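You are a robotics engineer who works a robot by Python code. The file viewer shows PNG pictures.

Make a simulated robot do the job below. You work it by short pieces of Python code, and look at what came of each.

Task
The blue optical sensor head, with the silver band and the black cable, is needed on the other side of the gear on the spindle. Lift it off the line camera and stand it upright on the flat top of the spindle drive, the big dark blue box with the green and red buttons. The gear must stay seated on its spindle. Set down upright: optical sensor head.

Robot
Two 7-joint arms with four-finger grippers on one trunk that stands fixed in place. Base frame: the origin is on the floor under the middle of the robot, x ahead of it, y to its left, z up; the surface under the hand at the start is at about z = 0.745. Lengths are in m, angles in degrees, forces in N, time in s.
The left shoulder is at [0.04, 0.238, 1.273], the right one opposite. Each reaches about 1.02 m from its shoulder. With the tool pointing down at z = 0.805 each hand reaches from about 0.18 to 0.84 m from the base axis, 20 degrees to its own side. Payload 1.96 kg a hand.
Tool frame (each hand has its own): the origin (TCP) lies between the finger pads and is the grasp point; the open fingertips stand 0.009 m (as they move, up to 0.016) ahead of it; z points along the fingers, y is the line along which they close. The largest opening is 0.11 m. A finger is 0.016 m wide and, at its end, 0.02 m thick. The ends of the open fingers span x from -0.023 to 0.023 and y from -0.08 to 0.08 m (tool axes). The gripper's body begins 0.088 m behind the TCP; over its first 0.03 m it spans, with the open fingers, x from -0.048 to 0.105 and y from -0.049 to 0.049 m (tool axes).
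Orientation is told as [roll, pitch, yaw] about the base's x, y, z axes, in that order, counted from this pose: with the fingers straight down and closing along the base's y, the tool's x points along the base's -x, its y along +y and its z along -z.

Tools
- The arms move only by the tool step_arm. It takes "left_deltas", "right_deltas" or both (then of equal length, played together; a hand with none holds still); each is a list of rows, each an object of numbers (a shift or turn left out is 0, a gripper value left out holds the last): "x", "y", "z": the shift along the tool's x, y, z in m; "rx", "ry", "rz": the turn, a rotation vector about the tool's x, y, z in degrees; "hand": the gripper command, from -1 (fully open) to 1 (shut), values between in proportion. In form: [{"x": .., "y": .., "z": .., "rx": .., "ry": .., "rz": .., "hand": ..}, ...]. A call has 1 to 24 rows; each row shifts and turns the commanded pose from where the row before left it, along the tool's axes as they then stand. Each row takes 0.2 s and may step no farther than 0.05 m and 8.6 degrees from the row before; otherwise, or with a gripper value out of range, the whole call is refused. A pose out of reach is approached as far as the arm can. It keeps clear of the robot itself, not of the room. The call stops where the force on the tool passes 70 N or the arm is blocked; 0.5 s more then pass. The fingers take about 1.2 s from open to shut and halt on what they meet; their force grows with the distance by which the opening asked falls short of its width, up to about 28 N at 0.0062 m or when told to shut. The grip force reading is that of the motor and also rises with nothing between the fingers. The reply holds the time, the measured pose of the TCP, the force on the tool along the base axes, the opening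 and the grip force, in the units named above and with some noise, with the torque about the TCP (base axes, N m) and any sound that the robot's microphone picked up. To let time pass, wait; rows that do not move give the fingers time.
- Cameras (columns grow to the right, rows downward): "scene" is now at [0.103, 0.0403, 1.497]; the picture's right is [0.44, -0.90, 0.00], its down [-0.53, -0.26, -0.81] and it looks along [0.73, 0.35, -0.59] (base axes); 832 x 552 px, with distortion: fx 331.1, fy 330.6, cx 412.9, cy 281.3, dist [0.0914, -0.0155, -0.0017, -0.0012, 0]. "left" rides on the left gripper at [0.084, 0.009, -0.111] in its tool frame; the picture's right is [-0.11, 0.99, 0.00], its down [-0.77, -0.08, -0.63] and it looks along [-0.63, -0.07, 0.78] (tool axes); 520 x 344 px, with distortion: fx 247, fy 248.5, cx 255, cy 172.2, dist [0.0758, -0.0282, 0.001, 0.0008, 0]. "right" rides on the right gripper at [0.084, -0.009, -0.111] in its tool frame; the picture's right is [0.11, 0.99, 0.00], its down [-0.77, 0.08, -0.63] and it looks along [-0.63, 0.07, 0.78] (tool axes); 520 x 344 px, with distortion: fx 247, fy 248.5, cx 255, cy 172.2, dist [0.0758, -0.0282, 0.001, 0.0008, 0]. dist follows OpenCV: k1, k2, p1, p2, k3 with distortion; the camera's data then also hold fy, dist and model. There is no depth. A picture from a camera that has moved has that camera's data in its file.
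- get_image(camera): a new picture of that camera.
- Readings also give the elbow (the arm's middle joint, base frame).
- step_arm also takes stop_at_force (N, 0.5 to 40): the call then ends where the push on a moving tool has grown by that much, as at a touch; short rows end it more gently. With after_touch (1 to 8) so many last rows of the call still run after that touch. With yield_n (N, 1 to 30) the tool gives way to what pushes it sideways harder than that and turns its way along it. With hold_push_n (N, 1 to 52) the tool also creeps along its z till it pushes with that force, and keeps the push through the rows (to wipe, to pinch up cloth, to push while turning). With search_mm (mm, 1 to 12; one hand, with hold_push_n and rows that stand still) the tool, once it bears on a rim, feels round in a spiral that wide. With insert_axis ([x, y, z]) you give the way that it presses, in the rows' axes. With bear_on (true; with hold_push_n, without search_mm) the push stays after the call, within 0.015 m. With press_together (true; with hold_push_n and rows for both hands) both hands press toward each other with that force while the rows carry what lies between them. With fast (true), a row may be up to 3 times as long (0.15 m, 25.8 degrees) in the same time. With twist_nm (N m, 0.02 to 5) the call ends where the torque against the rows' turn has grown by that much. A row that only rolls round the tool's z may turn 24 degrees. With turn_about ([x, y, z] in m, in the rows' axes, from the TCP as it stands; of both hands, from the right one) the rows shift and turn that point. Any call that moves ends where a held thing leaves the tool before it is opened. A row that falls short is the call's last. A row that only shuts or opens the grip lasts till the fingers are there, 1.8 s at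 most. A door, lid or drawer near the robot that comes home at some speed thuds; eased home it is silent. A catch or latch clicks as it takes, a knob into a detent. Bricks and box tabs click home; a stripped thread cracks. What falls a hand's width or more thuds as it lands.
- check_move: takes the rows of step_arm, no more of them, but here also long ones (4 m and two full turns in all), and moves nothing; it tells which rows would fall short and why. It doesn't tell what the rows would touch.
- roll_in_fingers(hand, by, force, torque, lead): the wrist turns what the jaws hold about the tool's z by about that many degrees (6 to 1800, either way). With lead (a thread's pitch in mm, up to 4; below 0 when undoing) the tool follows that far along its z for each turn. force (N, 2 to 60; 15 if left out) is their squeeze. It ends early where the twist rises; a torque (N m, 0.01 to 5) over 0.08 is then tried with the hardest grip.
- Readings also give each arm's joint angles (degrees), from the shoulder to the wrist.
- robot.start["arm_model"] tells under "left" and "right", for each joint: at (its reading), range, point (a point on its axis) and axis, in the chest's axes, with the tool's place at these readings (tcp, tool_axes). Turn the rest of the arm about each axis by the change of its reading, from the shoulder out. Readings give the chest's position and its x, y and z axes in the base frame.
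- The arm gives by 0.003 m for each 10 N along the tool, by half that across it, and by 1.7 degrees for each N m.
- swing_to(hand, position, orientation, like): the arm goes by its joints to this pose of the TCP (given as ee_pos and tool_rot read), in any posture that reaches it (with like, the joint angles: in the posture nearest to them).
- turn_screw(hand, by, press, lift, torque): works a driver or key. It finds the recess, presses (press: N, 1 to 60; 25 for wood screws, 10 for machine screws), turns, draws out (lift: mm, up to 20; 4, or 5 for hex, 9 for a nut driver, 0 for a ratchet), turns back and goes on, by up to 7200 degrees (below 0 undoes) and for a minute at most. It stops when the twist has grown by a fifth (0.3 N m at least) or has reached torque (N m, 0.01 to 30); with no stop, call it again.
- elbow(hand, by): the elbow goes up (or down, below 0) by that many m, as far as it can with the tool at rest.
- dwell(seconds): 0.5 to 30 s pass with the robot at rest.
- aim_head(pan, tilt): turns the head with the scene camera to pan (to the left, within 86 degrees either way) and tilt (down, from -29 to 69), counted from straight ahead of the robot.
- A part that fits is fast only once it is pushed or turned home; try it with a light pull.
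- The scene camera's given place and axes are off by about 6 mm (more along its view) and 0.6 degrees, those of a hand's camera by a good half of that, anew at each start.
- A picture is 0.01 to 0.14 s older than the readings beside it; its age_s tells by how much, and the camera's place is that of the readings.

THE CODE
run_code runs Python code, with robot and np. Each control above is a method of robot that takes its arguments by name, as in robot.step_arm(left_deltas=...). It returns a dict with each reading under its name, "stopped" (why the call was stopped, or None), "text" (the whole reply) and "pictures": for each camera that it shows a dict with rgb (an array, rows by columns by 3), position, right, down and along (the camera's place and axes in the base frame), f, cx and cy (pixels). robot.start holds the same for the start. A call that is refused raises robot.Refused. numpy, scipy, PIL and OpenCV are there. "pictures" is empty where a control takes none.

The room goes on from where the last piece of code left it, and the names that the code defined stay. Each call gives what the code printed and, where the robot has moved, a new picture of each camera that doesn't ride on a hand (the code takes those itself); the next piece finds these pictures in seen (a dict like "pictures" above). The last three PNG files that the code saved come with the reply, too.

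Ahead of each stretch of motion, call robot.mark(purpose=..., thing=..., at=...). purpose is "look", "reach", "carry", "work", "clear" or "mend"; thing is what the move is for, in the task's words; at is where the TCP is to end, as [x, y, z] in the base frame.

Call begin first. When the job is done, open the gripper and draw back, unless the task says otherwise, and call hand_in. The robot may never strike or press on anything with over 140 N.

Request:
begin()

```text
The code runs in /workdir/runs/start0.
clock: 0.0
left_ee_pos: [0.2582, 0.2585, 1.3851]
left_tool_rot: [0.0, 0.0, 22.4]
left_contact_force: [0.2, -0.3, -0.4]
left_ft_torque: [-0.02, 0.01, 0.01]
left_grip_width: 0.11
left_gripper_force: 0.1
left_joint angles: [127.2, 52.2, -64.2, 129.7, -90.4, 144.5, -120.1]
left_elbow: [0.2661, 0.5693, 1.4635]
right_ee_pos: [0.3645, -0.0006, 1.3852]
right_tool_rot: [0.1, -0.1, 22.2]
right_contact_force: [0.0, -0.7, 0.3]
right_ft_torque: [0.03, 0.01, 0.03]
right_grip_width: 0.1101
right_gripper_force: 0.0
right_joint angles: [123.4, 16.2, -73.6, 106.9, -96.5, 127.9, -148.1]
right_elbow: [0.396, -0.3291, 1.5205]
chest position: [-0.0006, -0.0003, 1.2739]
chest axes: [[1.0, 0.0, 0.0], [0.0, 1.0, 0.0], [0.0, 0.0, 1.0]]
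head pan, tilt: [25.9, 36.1]
at 0 s; pictures: scene
```

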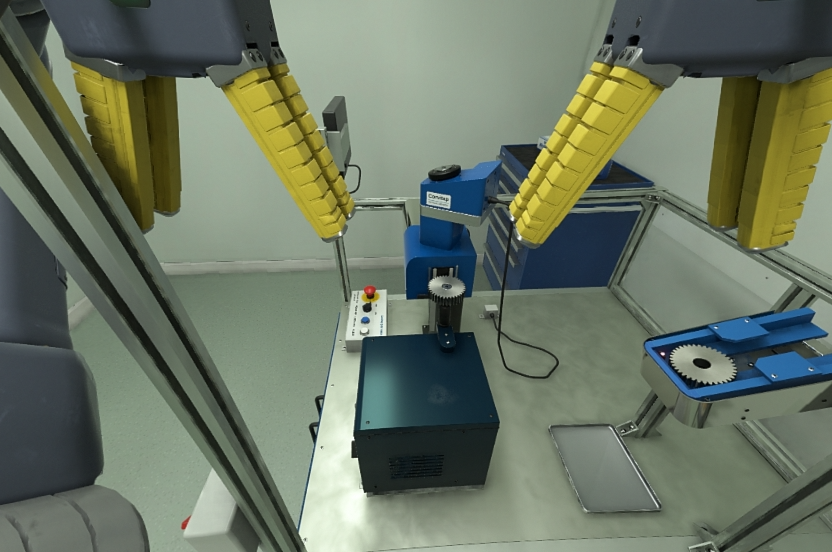

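```python
from PIL import Image
import cv2, json
print(robot.start.keys())
print(robot.start['arm_model'])
P={}
for c in ['scene','left','right']:
    r=robot.get_image(camera=c)
    p=r['pictures'][c]; P[c]=p
    print(c,{k:v for k,v in p.items() if k!='rgb'})
im=Image.fromarray(P['scene']['rgb']).crop((320,130,600,400)).resize((1120,1080),Image.LANCZOS); im.save('s.png')
Image.fromarray(P['left']['rgb']).resize((1040,688),Image.LANCZOS).save('l.png')
Image.fromarray(P['right']['rgb']).resize((1040,688),Image.LANCZOS).save('r.png')
```

```text
dict_keys(['stopped', 'text', 'clock', 'left_ee_pos', 'left_tool_rot', 'left_contact_force', 'left_ft_torque', 'left_grip_width', 'left_gripper_force', 'left_joint angles', 'left_elbow', 'right_ee_pos', 'right_tool_rot', 'right_contact_force', 'right_ft_torque', 'right_grip_width', 'right_gripper_force', 'right_joint angles', 'right_elbow', 'chest position', 'chest axes', 'head pan, tilt', 'pictures', 'arm_model'])
{'left': {'at': [127.21, 52.18, -64.15, 129.68, -90.44, 144.52, -120.13], 'range': [[-66.0, 170.0], [-23.0, 147.0], [-147.0, 147.0], [2.0, 144.0], [-164.0, 164.0], [-164.0, 164.0], [-172.0, 172.0]], 'point': [[0.04, 0.1611, 0.0], [0.04, 0.2383, 0.0], [0.1048, 0.3432, 0.0492], [0.2661, 0.5696, 0.1898], [0.2763, 0.4759, 0.2554], [0.2579, 0.2589, 0.3398], [0.2578, 0.2589, 0.2848]], 'axis': [[0.0, -1.0, 0.0], [-0.6047, 0.0, 0.7965], [-0.4884, -0.7899, -0.3708], [0.8185, -0.2673, -0.5086], [0.0789, 0.9291, -0.3613], [0.5268, 0.6878, 0.4994], [0.0003, 0.0009, 1.0]], 'slides': [False, False, False, False, False, False, False], 'tcp': [0.2578, 0.2587, 0.1119], 'tool_axes': [[-0.9245, -0.3813, 0.0006], [-0.3813, 0.9245, -0.0007], [-0.0003, -0.0009, -1.0]]}, 'right': {'at': [123.4, 16.2, -73.65, 106.87, -96.49, 127.94, -148.11],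 'range': [[-66.0, 170.0], [-23.0, 147.0], [-147.0, 147.0], [2.0, 144.0], [-164.0, 164.0], [-164.0, 164.0], [-172.0, 172.0]], 'point': [[0.04, -0.1611, 0.0], [0.04, -0.2383, 0.0], [0.1464, -0.2753, 0.0702], [0.397, -0.3313, 0.2466], [0.4047, -0.2254, 0.2904], [0.3656, -0.0006, 0.34], [0.3656, -0.0005, 0.285]], 'axis': [[0.0, -1.0, 0.0], [0.5505, 0.0, -0.8348], [0.8017, -0.2789, 0.5287], [-0.5938, -0.2704, 0.7578], [-0.1672, 0.9627, 0.2126], [-0.7026, 0.5076, -0.4986], [-0.001, 0.0016, -1.0]], 'slides': [False, False, False, False, False, False, False], 'tcp': [0.3654, -0.0002, 0.1122], 'tool_axes': [[-0.9253, -0.3793, 0.0003], [-0.3793, 0.9253, 0.0019], [-0.001, 0.0016, -1.0]]}}
scene {'position': array([0.103 , 0.0403, 1.497 ]), 'right': array([ 0.4368, -0.8996,  0.    ]), 'down': array([-0.5302, -0.2574, -0.8079]), 'along': array([ 0.7267,  0.3529, -0.5894]), 'f': 331.1, 'cx': 412.9, 'cy': 281.3, 'fy': 330.6, 'dist': array([ 0.0914, -0.0155, -0.0017, -0.0012,  0.    ]), 'model': 'radial', 'age_s': 0.038}
left {'position': array([0.1775, 0.2334, 1.4953]), 'right': array([-2.801e-01,  9.600e-01,  5.000e-04]), 'down': array([0.7463, 0.2174, 0.6291]), 'along': array([ 0.6039,  0.1765, -0.7773]), 'f': 247.0, 'cx': 255.0, 'cy': 172.2, 'fy': 248.5, 'dist': array([ 0.0758, -0.0282,  0.001 ,  0.0008,  0.    ]), 'model': 'radial', 'age_s': 0.031}
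right {'position': array([ 0.2911, -0.0412,  1.4969]), 'right': array([-4.759e-01,  8.795e-01,  6.000e-04]), 'down': array([0.6823, 0.3688, 0.6313]), 'along': array([ 0.5549,  0.3008, -0.7756]), 'f': 247.0, 'cx': 255.0, 'cy': 172.2, 'fy': 248.5, 'dist': array([ 0.0758, -0.0282,  0.001 ,  0.0008,  0.    ]), 'model': 'radial', 'age_s': 0.025}
at 0 s; pictures: s.png, l.png, r.png
```

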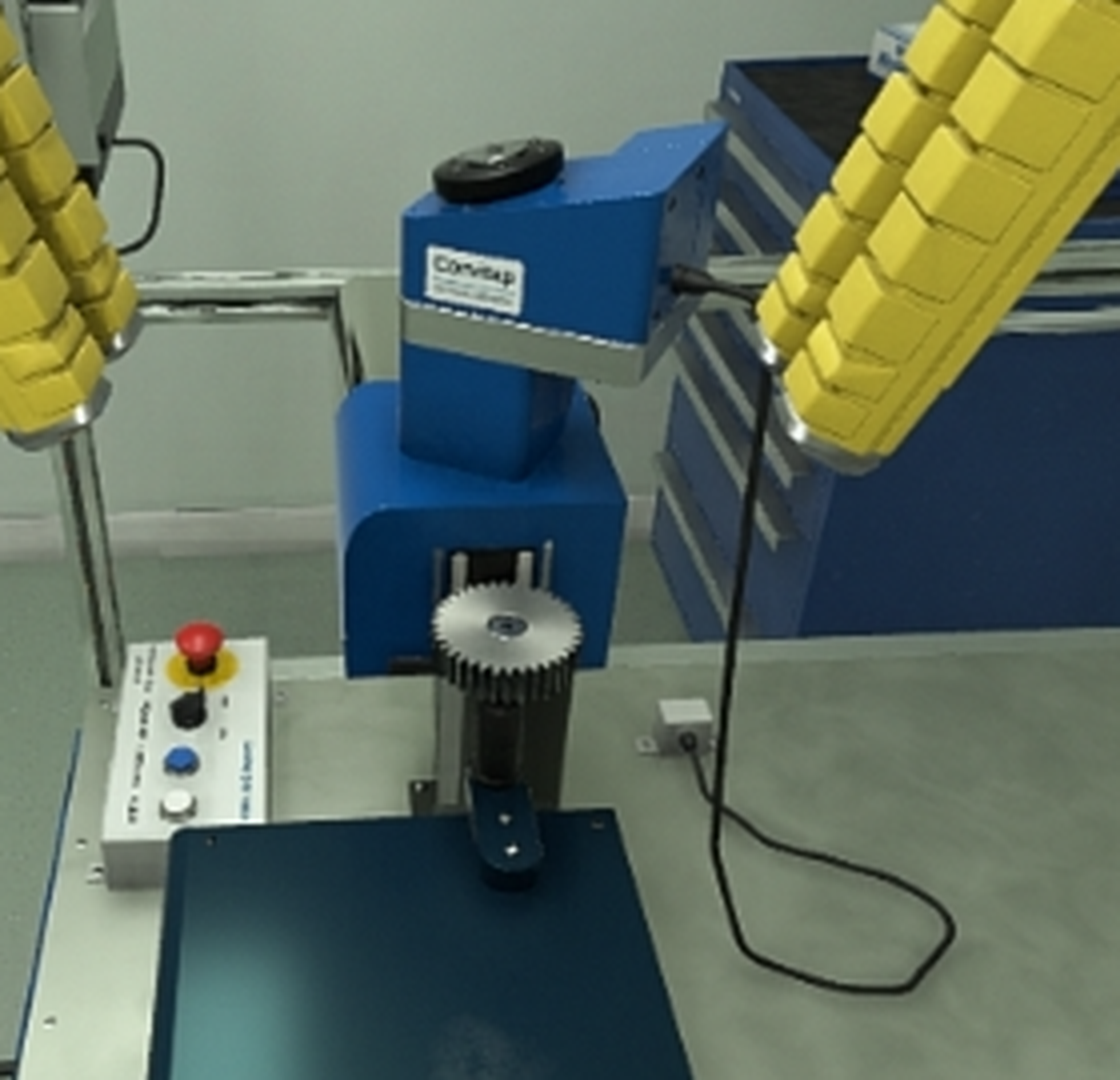

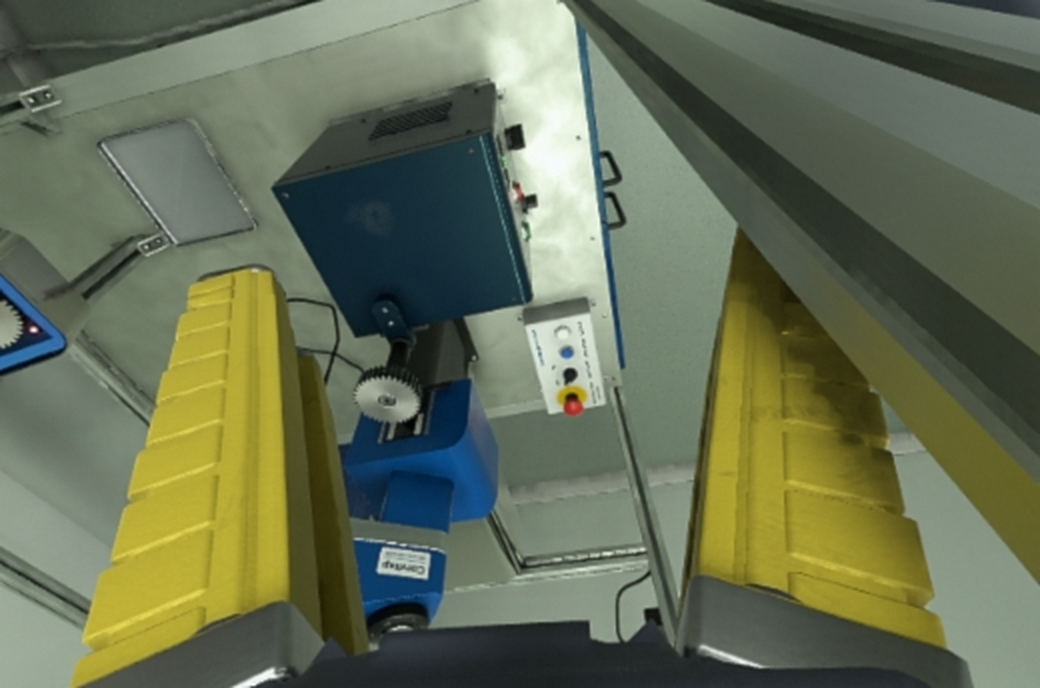

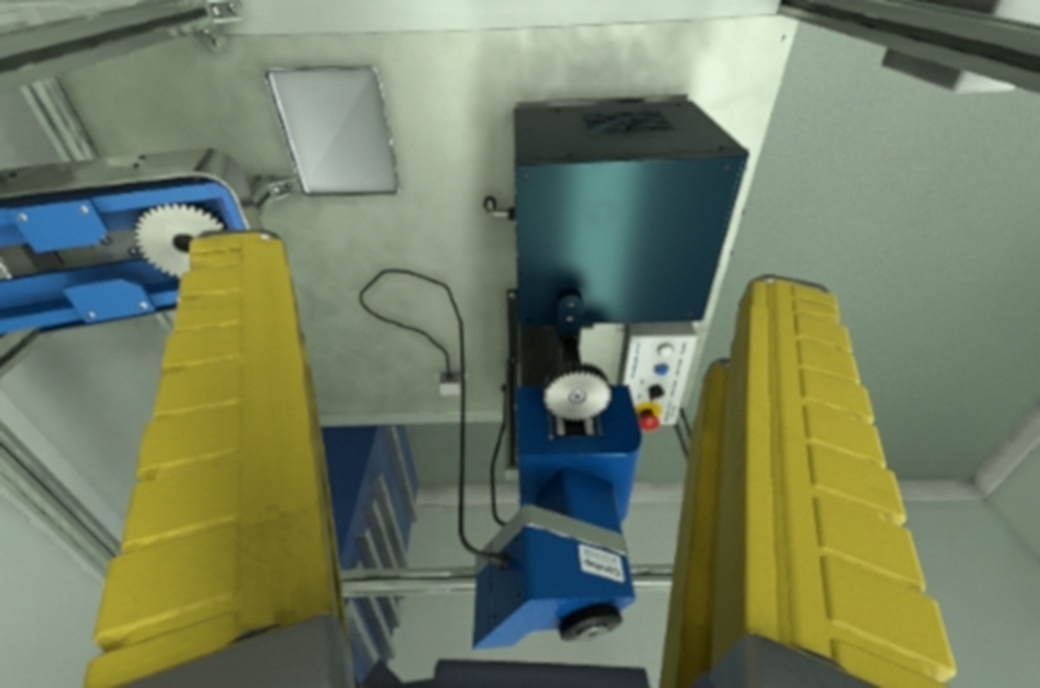

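```python
from PIL import ImageDraw
def grab(c,n=4):
    acc=None
    for i in range(n):
        p=robot.get_image(camera=c)['pictures'][c]
        acc=p['rgb'].astype(float) if acc is None else acc+p['rgb']
    p=dict(p); p['rgb']=(acc/n).round().astype(np.uint8); return p
def zoom(p,box,s,name,rot=False,pts=None,grid=10,gain=1.0):
    x0,y0,x1,y1=box
    a=p['rgb']
    if gain!=1.0: a=(255*(a/255.)**(1/gain)).astype(np.uint8)
    im=Image.fromarray(a).crop(box).resize(((x1-x0)*s,(y1-y0)*s),Image.BICUBIC)
    d=ImageDraw.Draw(im)
    if grid:
      for x in range((x0//grid+1)*grid,x1,grid):
        X=(x-x0+.5)*s; d.line([(X,0),(X,6)],fill='red'); d.text((X-8,7),str(x),fill='red')
        for y in range((y0//grid+1)*grid,y1,grid):
            Y=(y-y0+.5)*s; d.point([(X,Y),(X+1,Y),(X,Y+1),(X-1,Y),(X,Y-1)],fill='red')
      for y in range((y0//grid+1)*grid,y1,grid):
        Y=(y-y0+.5)*s; d.line([(0,Y),(6,Y)],fill='red'); d.text((8,Y-5),str(y),fill='red')
    if pts is not None:
        for (u,v) in pts:
            X=(u-x0+.5)*s;Y=(v-y0+.5)*s; d.ellipse([X-3,Y-3,X+3,Y+3],outline='magenta')
    im.save(name); return im
def K(p): return np.array([[p['f'],0,p['cx']],[0,p['fy'],p['cy']],[0,0,1.]])
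def Rm(p): return np.array([p['right'],p['down'],p['along']])
def ray(p,uv):
    n=cv2.undistortPoints(np.array([[uv]],float),K(p),np.array(p['dist']))[0,0]
    d=Rm(p).T@np.array([n[0],n[1],1]); return np.array(p['position']),d/np.linalg.norm(d)
def proj(p,X):
    X=np.atleast_2d(np.array(X,float)); c=(X-p['position'])@Rm(p).T
    return cv2.projectPoints(c,np.zeros(3),np.zeros(3),K(p),np.array(p['dist']))[0][:,0]
def tri(*obs):
    A=np.zeros((3,3));b=np.zeros(3)
    for p,uv in obs:
        o,d=ray(p,uv);M=np.eye(3)-np.outer(d,d);A+=M;b+=M@o
    X=np.linalg.solve(A,b)
    return X.round(4),[ (proj(p,X)[0]-uv).round(1).tolist() for p,uv in obs]
def onz(p,uv,z):
    o,d=ray(p,uv); return (o+d*(z-o[2])/d[2]).round(4)
S0,L0,R0=grab('scene'),grab('left'),grab('right')
zoom(S0,(395,150,525,310),7,'s.png',gain=1.3)
zoom(L0,(160,170,270,330),7,'l.png',gain=1.5)
zoom(R0,(225,170,335,330),7,'r.png',gain=1.3)
```

```text
at 0 s; pictures: s.png, l.png, r.png
```

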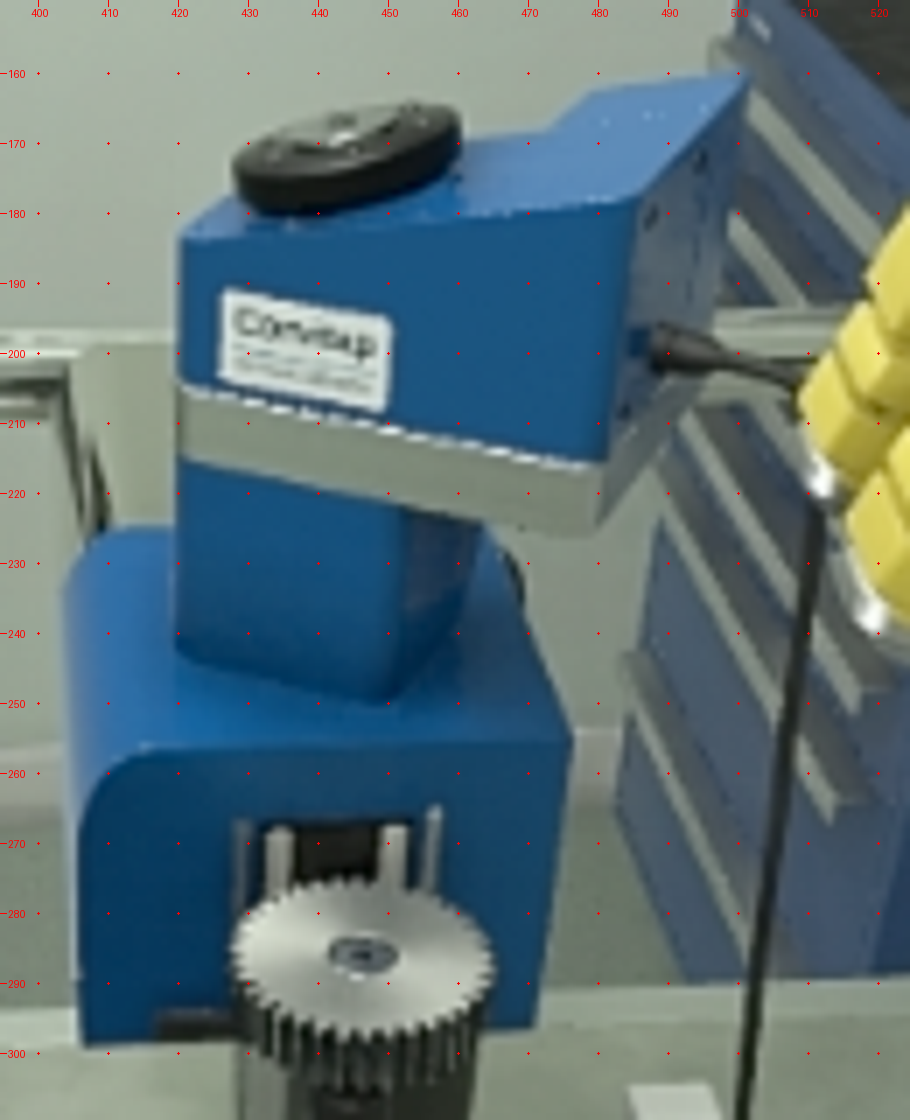

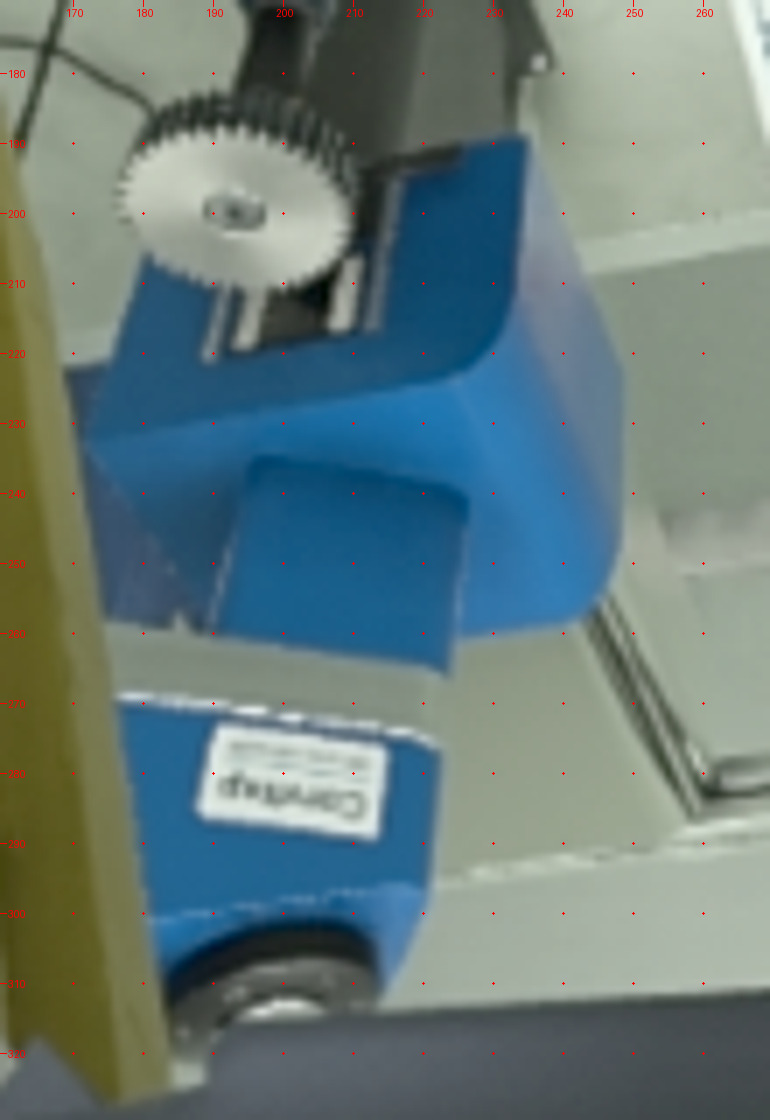

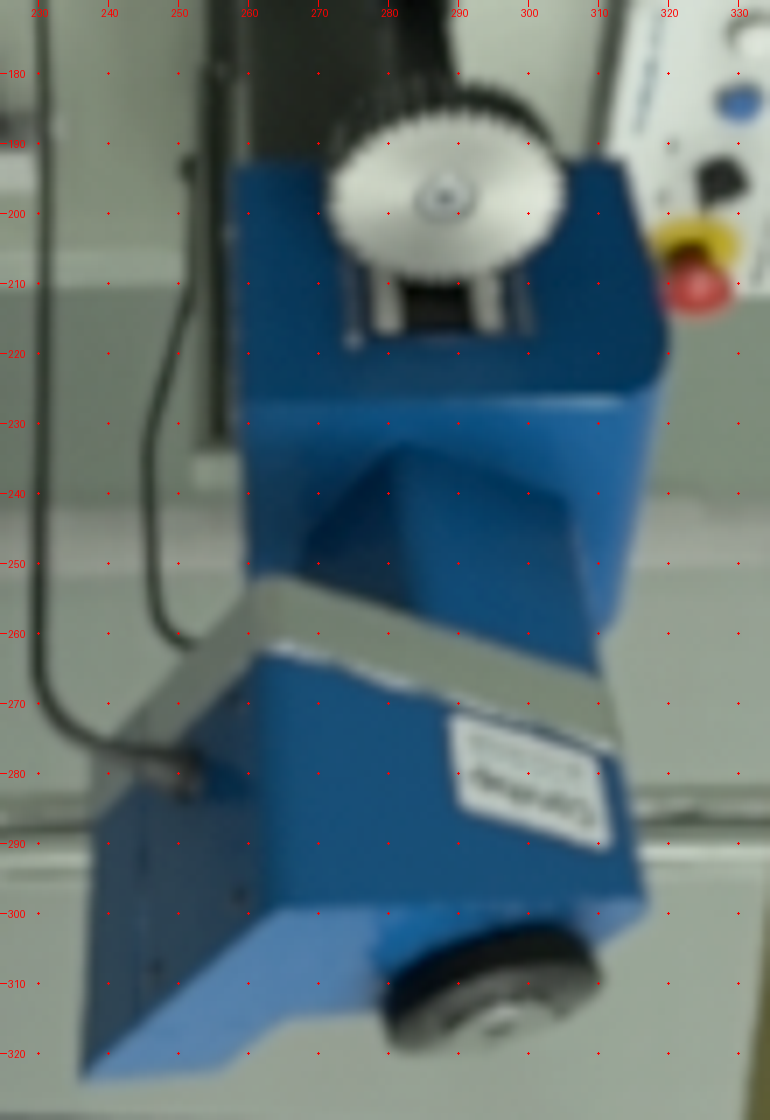

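```python
obs={
'gear':[(446.3,285.8),(193.2,199.8),(288,197.6)],
'lTL':[(426.5,190.7),(213.7,289.5),(311.8,290.8)],
'lTR':[(450.5,194.6),(187.3,285.8),(290,284.8)],
'lBR':[(449.7,208.4),(190,272.8),(288.5,271.2)],
'lBL':[(425.8,203.7),(214.8,276),(310.2,277.8)],
'topFL':[(420.5,183.5),(221,296.5),(317,298.5)],
'topFR':[(484.5,178.2),None,(264,299.4)],
'topBR':[(501.7,159.8),None,(235.7,324)],
'topB2':[(479.5,162.5),None,(256,322.3)],
'topB3':[(472.5,168.5),None,(266,315)],
'bandTFR':[(480.5,216),None,(263,262)],
'bandBFR':[(479,226.3),None,(263,251.7)],
'bandTFL':[(420,204.3),(222.3,275.7),(313,277)],
'footFR':[(449.5,250),(196,234.7),(282,233)],
'footFL':[(420,243),(226.3,240.5),(305.5,240.5)],
'footBR':[(460,237),None,(267.5,247)],
'knob':[(443.5,168),(200,314),(296.5,315.5)],
'camFR':[(476.2,254.8),(171.5,233),(258.5,227.3)],
'cable':[(488.5,199),None,(252,280)],
}
for k,v in obs.items():
    print(k,tri(*[(p,uv) for p,uv in zip((S0,L0,R0),v) if uv is not None]))
zoom(S0,(335,300,575,510),5,'s.png',gain=1.5)
zoom(L0,(125,25,305,215),6,'l.png',gain=1.5)
zoom(R0,(170,35,390,215),5,'r.png',gain=1.5)
```

```text
gear (array([0.6022, 0.2112, 1.1016]), [[-0.9, 0.9], [-0.6, 1.2], [-0.1, -0.4]])
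lTL (array([0.672 , 0.291 , 1.2577]), [[-1.7, 1.0], [-1.1, 1.7], [-0.6, -0.6]])
lTR (array([0.6713, 0.2402, 1.2584]), [[-1.1, 1.3], [-0.9, 2.2], [-0.3, -0.9]])
lBR (array([0.6708, 0.2398, 1.232 ]), [[-1.1, 0.9], [-0.8, 1.7], [-0.3, -0.7]])
lBL (array([0.6673, 0.2893, 1.2337]), [[-1.4, 0.9], [-1.0, 1.8], [-0.5, -0.8]])
topFL (array([0.6803, 0.3079, 1.2654]), [[-1.7, 1.4], [-1.2, 1.9], [-0.6, -0.3]])
topFR (array([0.6627, 0.177 , 1.3032]), [[-0.0, -0.2], [-0.0, -0.2]])
topBR (array([0.7661, 0.1744, 1.3062]), [[-0.1, -0.3], [-0.1, -0.3]])
topB2 (array([0.7609, 0.215 , 1.2979]), [[-0.1, -0.3], [-0.1, -0.3]])
topB3 (array([0.7274, 0.2182, 1.2959]), [[-0.1, -0.4], [-0.1, -0.5]])
bandTFR (array([0.659 , 0.1746, 1.2375]), [[-0.3, -0.7], [-0.3, -0.7]])
bandBFR (array([0.6568, 0.1741, 1.2177]), [[-0.2, -0.5], [-0.2, -0.5]])
bandTFL (array([0.6768, 0.3058, 1.2249]), [[-1.3, 1.3], [-0.9, 1.4], [-0.3, -0.0]])
footFR (array([0.6717, 0.2344, 1.1412]), [[-1.2, 0.6], [-0.7, 1.4], [-0.4, -0.8]])
footFL (array([0.6789, 0.306 , 1.1355]), [[-1.4, 1.0], [-0.9, 0.5], [-0.4, 0.5]])
footBR (array([0.7288, 0.2297, 1.1468]), [[-0.1, -0.2], [-0.1, -0.2]])
knob (array([0.7106, 0.2748, 1.2903]), [[-2.4, 1.7], [-1.8, 3.2], [-0.9, -1.3]])
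camFR (array([0.6842, 0.18  , 1.1374]), [[-1.0, 0.5], [-0.6, 1.1], [-0.3, -0.7]])
cable (array([0.7004, 0.1736, 1.2536]), [[-0.1, -0.3], [-0.1, -0.3]])
at 0 s; pictures: s.png, l.png, r.png
```

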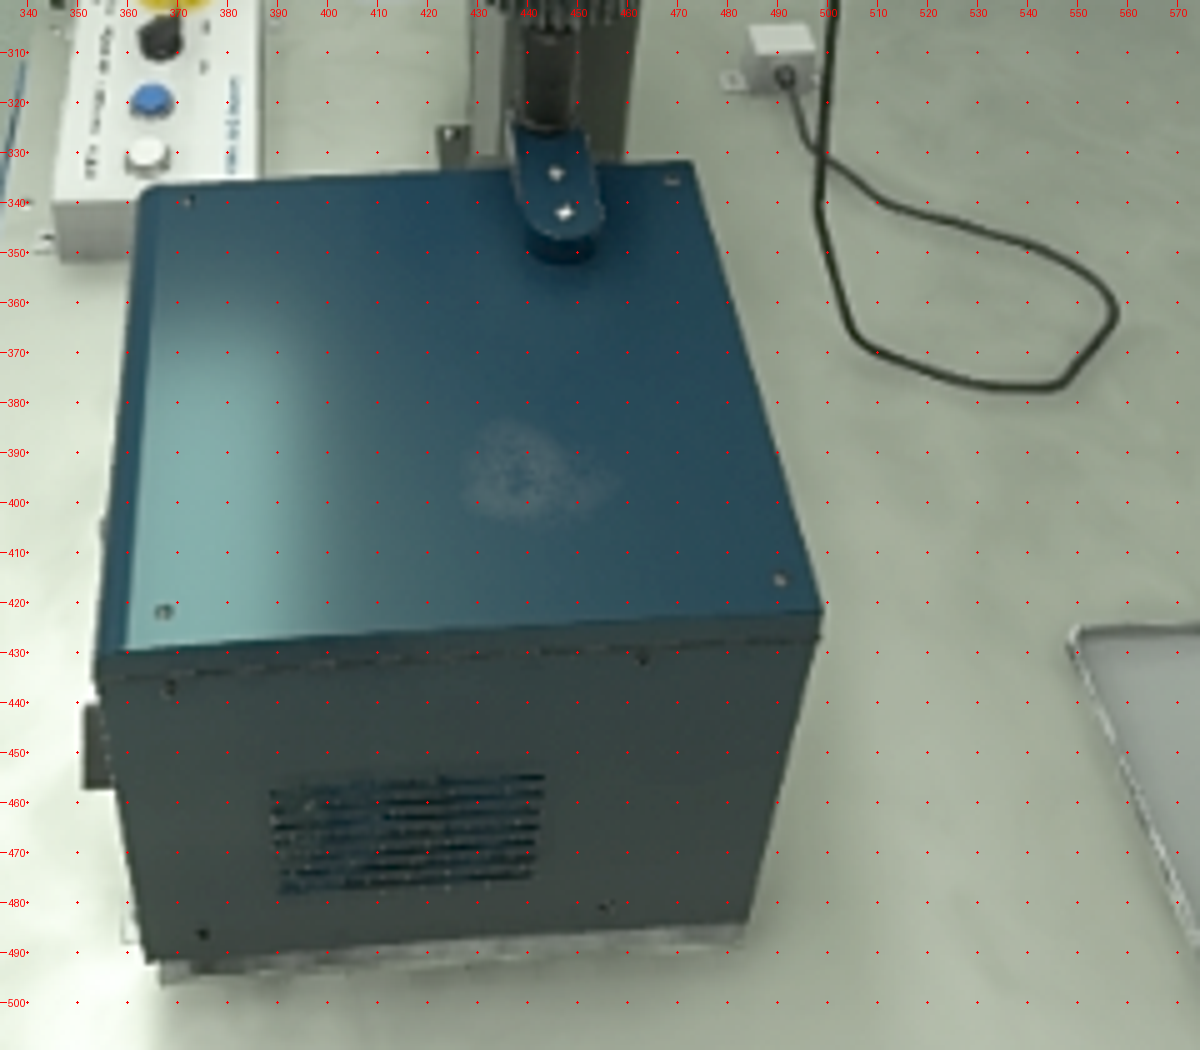

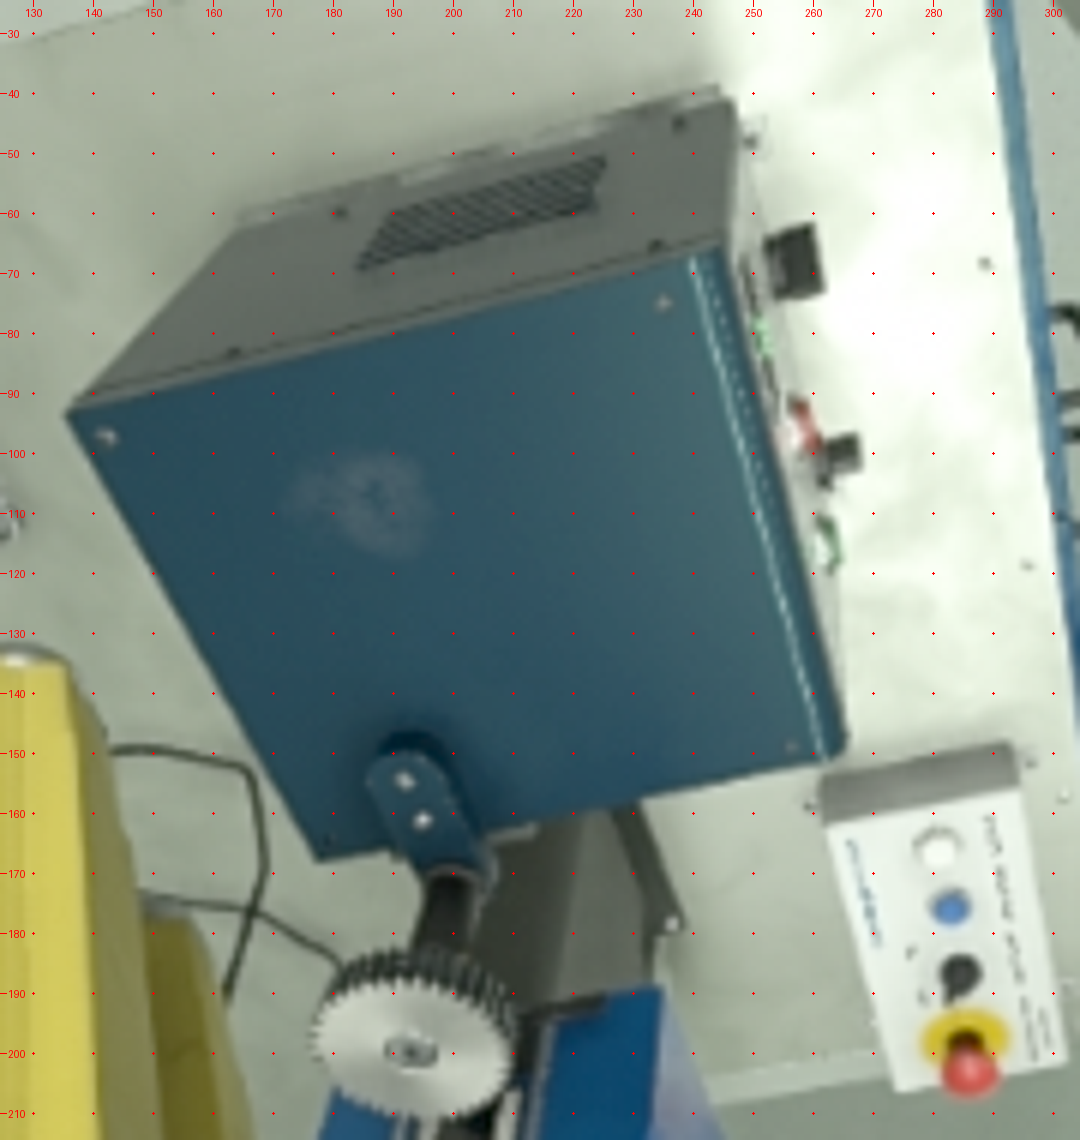

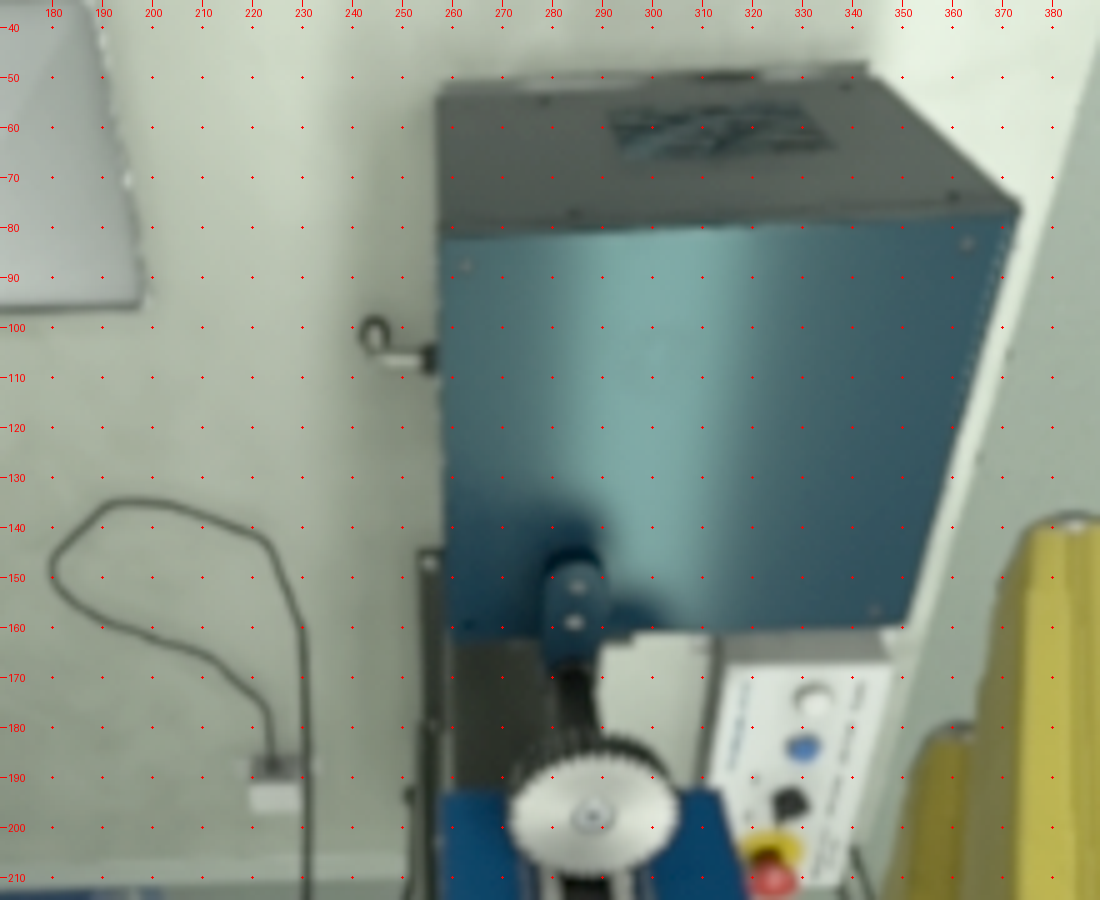

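```python
obs.update({
'scrFL':[(367.3,421.7),(235,74.8),(363,83.3)],
'scrFR':[(490.7,415.3),(142.3,97),(262.7,87.6)],
'scrBL':[(372.3,339.6),(256.5,149),(344.5,156.6)],
'scrBR':[(469,335.5),(179,164.5),(263.3,159.4)],
'boxFR':[(499,421),(135.3,93),(257.5,82.3)],
'boxBR':[(473,331.8),(177.2,168),(259,163)],
'arm1':[(447.5,342),(192,154.4),(285,151.8)],
'arm2':[(445.8,334.2),(195,161),(284.5,159)],
'blue':[(364.8,319.2),(283,176),(330,184.2)],
'side1':[(375,486.3),(237.7,45),(338.7,51.8)],
'side2':[(455.5,481),(181,60),(278.4,54.7)],
'side3':[(368.5,437),(234,65.3),(360,73.8)],
'side4':[(463,431),(163.5,83),(284.5,77.2)],
'anchor':[(491.5,314.6),None,(224.3,188)],
'loopR':[(557.5,362),None,(179.8,148)],
'loopF':[(546.5,376.8),None,(192,135.3)],
})
from scipy.optimize import least_squares
from scipy.spatial.transform import Rotation as Rot
def adj(p,v):
    q=dict(p); R=Rot.from_rotvec(v[3:]).as_matrix()
    q['position']=np.array(p['position'])+v[:3]
    for k in('right','down','along'): q[k]=R@np.array(p[k])
    return q
good=['gear','lTL','lTR','lBR','lBL','scrFL','scrFR','scrBL','scrBR','boxFR','boxBR','arm1','arm2','blue','side1','side2','side3','side4','camFR','topBR','anchor']
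X0=np.array([tri(*[(p,uv) for p,uv in zip((S0,L0,R0),obs[k]) if uv is not None])[0] for k in good])
sig=np.array([[.004]*3+[np.radians(.4)]*3,[.0022]*3+[np.radians(.25)]*3,[.0022]*3+[np.radians(.25)]*3])
def res(x):
    v=x[:18].reshape(3,6); X=x[18:].reshape(-1,3)
    cs=[adj(p,w) for p,w in zip((S0,L0,R0),v)]
    r=list((v/sig).ravel())
    for k,Xi in zip(good,X):
        for c,uv in zip(cs,obs[k]):
            if uv is not None: r+=list((proj(c,Xi)[0]-uv)/0.4)
    return np.array(r)
sol=least_squares(res,np.r_[np.zeros(18),X0.ravel()],x_scale=0.01)
V=sol.x[:18].reshape(3,6); print(V[:,:3].round(4),np.degrees(V[:,3:]).round(2),sol.cost)
S1,L1,R1=[adj(p,w) for p,w in zip((S0,L0,R0),V)]
PT={}
for k,v in obs.items():
    t=tri(*[(p,uv) for p,uv in zip((S1,L1,R1),v) if uv is not None]);PT[k]=t[0];print(k,t)
zoom(S0,(0,0,832,552),2,'s.png',gain=1.3,grid=50)
zoom(L0,(0,0,520,344),3,'l.png',gain=1.3,grid=20)
zoom(R0,(0,0,520,344),3,'r.png',gain=1.3,grid=20)
```

```text
[[ 0.0004 -0.0003 -0.0031]
 [ 0.0007  0.0004  0.0019]
 [-0.0008 -0.0003 -0.001 ]] [[-0.28 -0.08  0.47]
 [-0.02 -0.06  0.09]
 [ 0.03  0.08 -0.22]] 11.839030278272473
gear (array([0.6046, 0.2124, 1.0985]), [[-0.1, 0.2], [-0.1, -0.1], [0.0, 0.3]])
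lTL (array([0.6762, 0.2938, 1.2546]), [[-0.3, -0.2], [-0.2, -0.2], [-0.2, 0.0]])
lTR (array([0.675 , 0.2424, 1.2557]), [[0.3, 0.2], [0.1, 0.3], [0.2, -0.1]])
lBR (array([0.6744, 0.2419, 1.2291]), [[0.2, -0.1], [0.1, -0.1], [0.1, 0.0]])
lBL (array([0.6713, 0.292 , 1.2305]), [[-0.2, -0.2], [-0.1, 0.0], [-0.1, -0.2]])
topFL (array([0.6848, 0.311 , 1.2624]), [[-0.4, 0.2], [-0.3, -0.0], [-0.1, 0.3]])
topFR (array([0.6764, 0.1837, 1.2949]), [[0.0, 0.1], [0.0, 0.1]])
topBR (array([0.7894, 0.1832, 1.2958]), [[0.0, 0.1], [0.0, 0.1]])
topB2 (array([0.7827, 0.2251, 1.2875]), [[-0.0, -0.0], [-0.0, -0.1]])
topB3 (array([0.746 , 0.2275, 1.2862]), [[-0.1, -0.2], [-0.1, -0.3]])
bandTFR (array([0.6704, 0.1801, 1.2284]), [[-0.2, -0.4], [-0.1, -0.4]])
bandBFR (array([0.6674, 0.1793, 1.2086]), [[-0.1, -0.1], [-0.1, -0.2]])
bandTFL (array([0.6811, 0.3087, 1.2215]), [[-0.0, 0.2], [-0.1, -0.3], [0.1, 0.5]])
footFR (array([0.6753, 0.2362, 1.1378]), [[-0.1, -0.2], [-0.0, 0.0], [-0.1, -0.2]])
footFL (array([0.6832, 0.3087, 1.1314]), [[-0.3, 0.1], [-0.2, -0.9], [-0.1, 1.0]])
footBR (array([0.7423, 0.2367, 1.135 ]), [[0.0, 0.1], [0.1, 0.1]])
knob (array([0.7154, 0.2778, 1.2875]), [[-0.9, 0.5], [-0.6, 1.1], [-0.4, -0.6]])
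camFR (array([0.6874, 0.1813, 1.1345]), [[0.2, -0.2], [0.1, -0.3], [0.0, 0.1]])
cable (array([0.7153, 0.1801, 1.2437]), [[0.0, 0.1], [0.0, 0.1]])
scrFL (array([0.3484, 0.2415, 0.9819]), [[0.2, 0.1], [0.0, -0.1], [0.1, 0.1]])
scrFR (array([0.4506, 0.0638, 0.9816]), [[0.1, -0.0], [0.1, 0.1], [0.1, -0.2]])
scrBL (array([0.508 , 0.3339, 0.9801]), [[-0.3, 0.2], [-0.2, -0.1], [-0.1, 0.3]])
scrBR (array([0.6091, 0.1545, 0.9833]), [[-0.1, -0.2], [0.0, 0.0], [-0.1, -0.2]])
boxFR (array([0.4468, 0.0493, 0.9808]), [[-0.1, 0.3], [-0.1, 0.3], [0.0, -0.0]])
boxBR (array([0.625 , 0.1507, 0.9814]), [[-0.1, -0.0], [-0.0, 0.4], [-0.0, -0.4]])
arm1 (array([0.5552, 0.1838, 0.9997]), [[-0.2, 0.0], [-0.1, -0.0], [-0.1, 0.0]])
arm2 (array([0.5727, 0.1938, 1.001 ]), [[0.1, 0.2], [-0.0, 0.2], [0.1, -0.1]])
blue (array([0.6966, 0.4901, 0.8168]), [[0.0, 0.5], [-0.1, 0.1], [0.2, 0.3]])
side1 (array([0.3391, 0.2341, 0.7861]), [[-0.0, -0.2], [0.0, -0.3], [-0.1, 0.1]])
side2 (array([0.4172, 0.0979, 0.7868]), [[0.2, -0.5], [0.2, -0.3], [-0.0, -0.1]])
side3 (array([0.3393, 0.2356, 0.9561]), [[0.1, -0.1], [0.0, -0.0], [0.0, -0.0]])
side4 (array([0.4176, 0.0988, 0.958 ]), [[0.0, -0.0], [-0.0, -0.0], [-0.0, -0.0]])
anchor (array([0.9238, 0.164 , 0.786 ]), [[0.0, 0.1], [0.0, 0.0]])
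loopR (array([ 0.8431, -0.0451,  0.7616]), [[-0.4, -0.3], [-0.2, -0.3]])
loopF (array([ 0.7659, -0.0247,  0.7737]), [[-0.4, -0.3], [-0.2, -0.3]])
at 0 s; pictures: s.png, l.png, r.png
```

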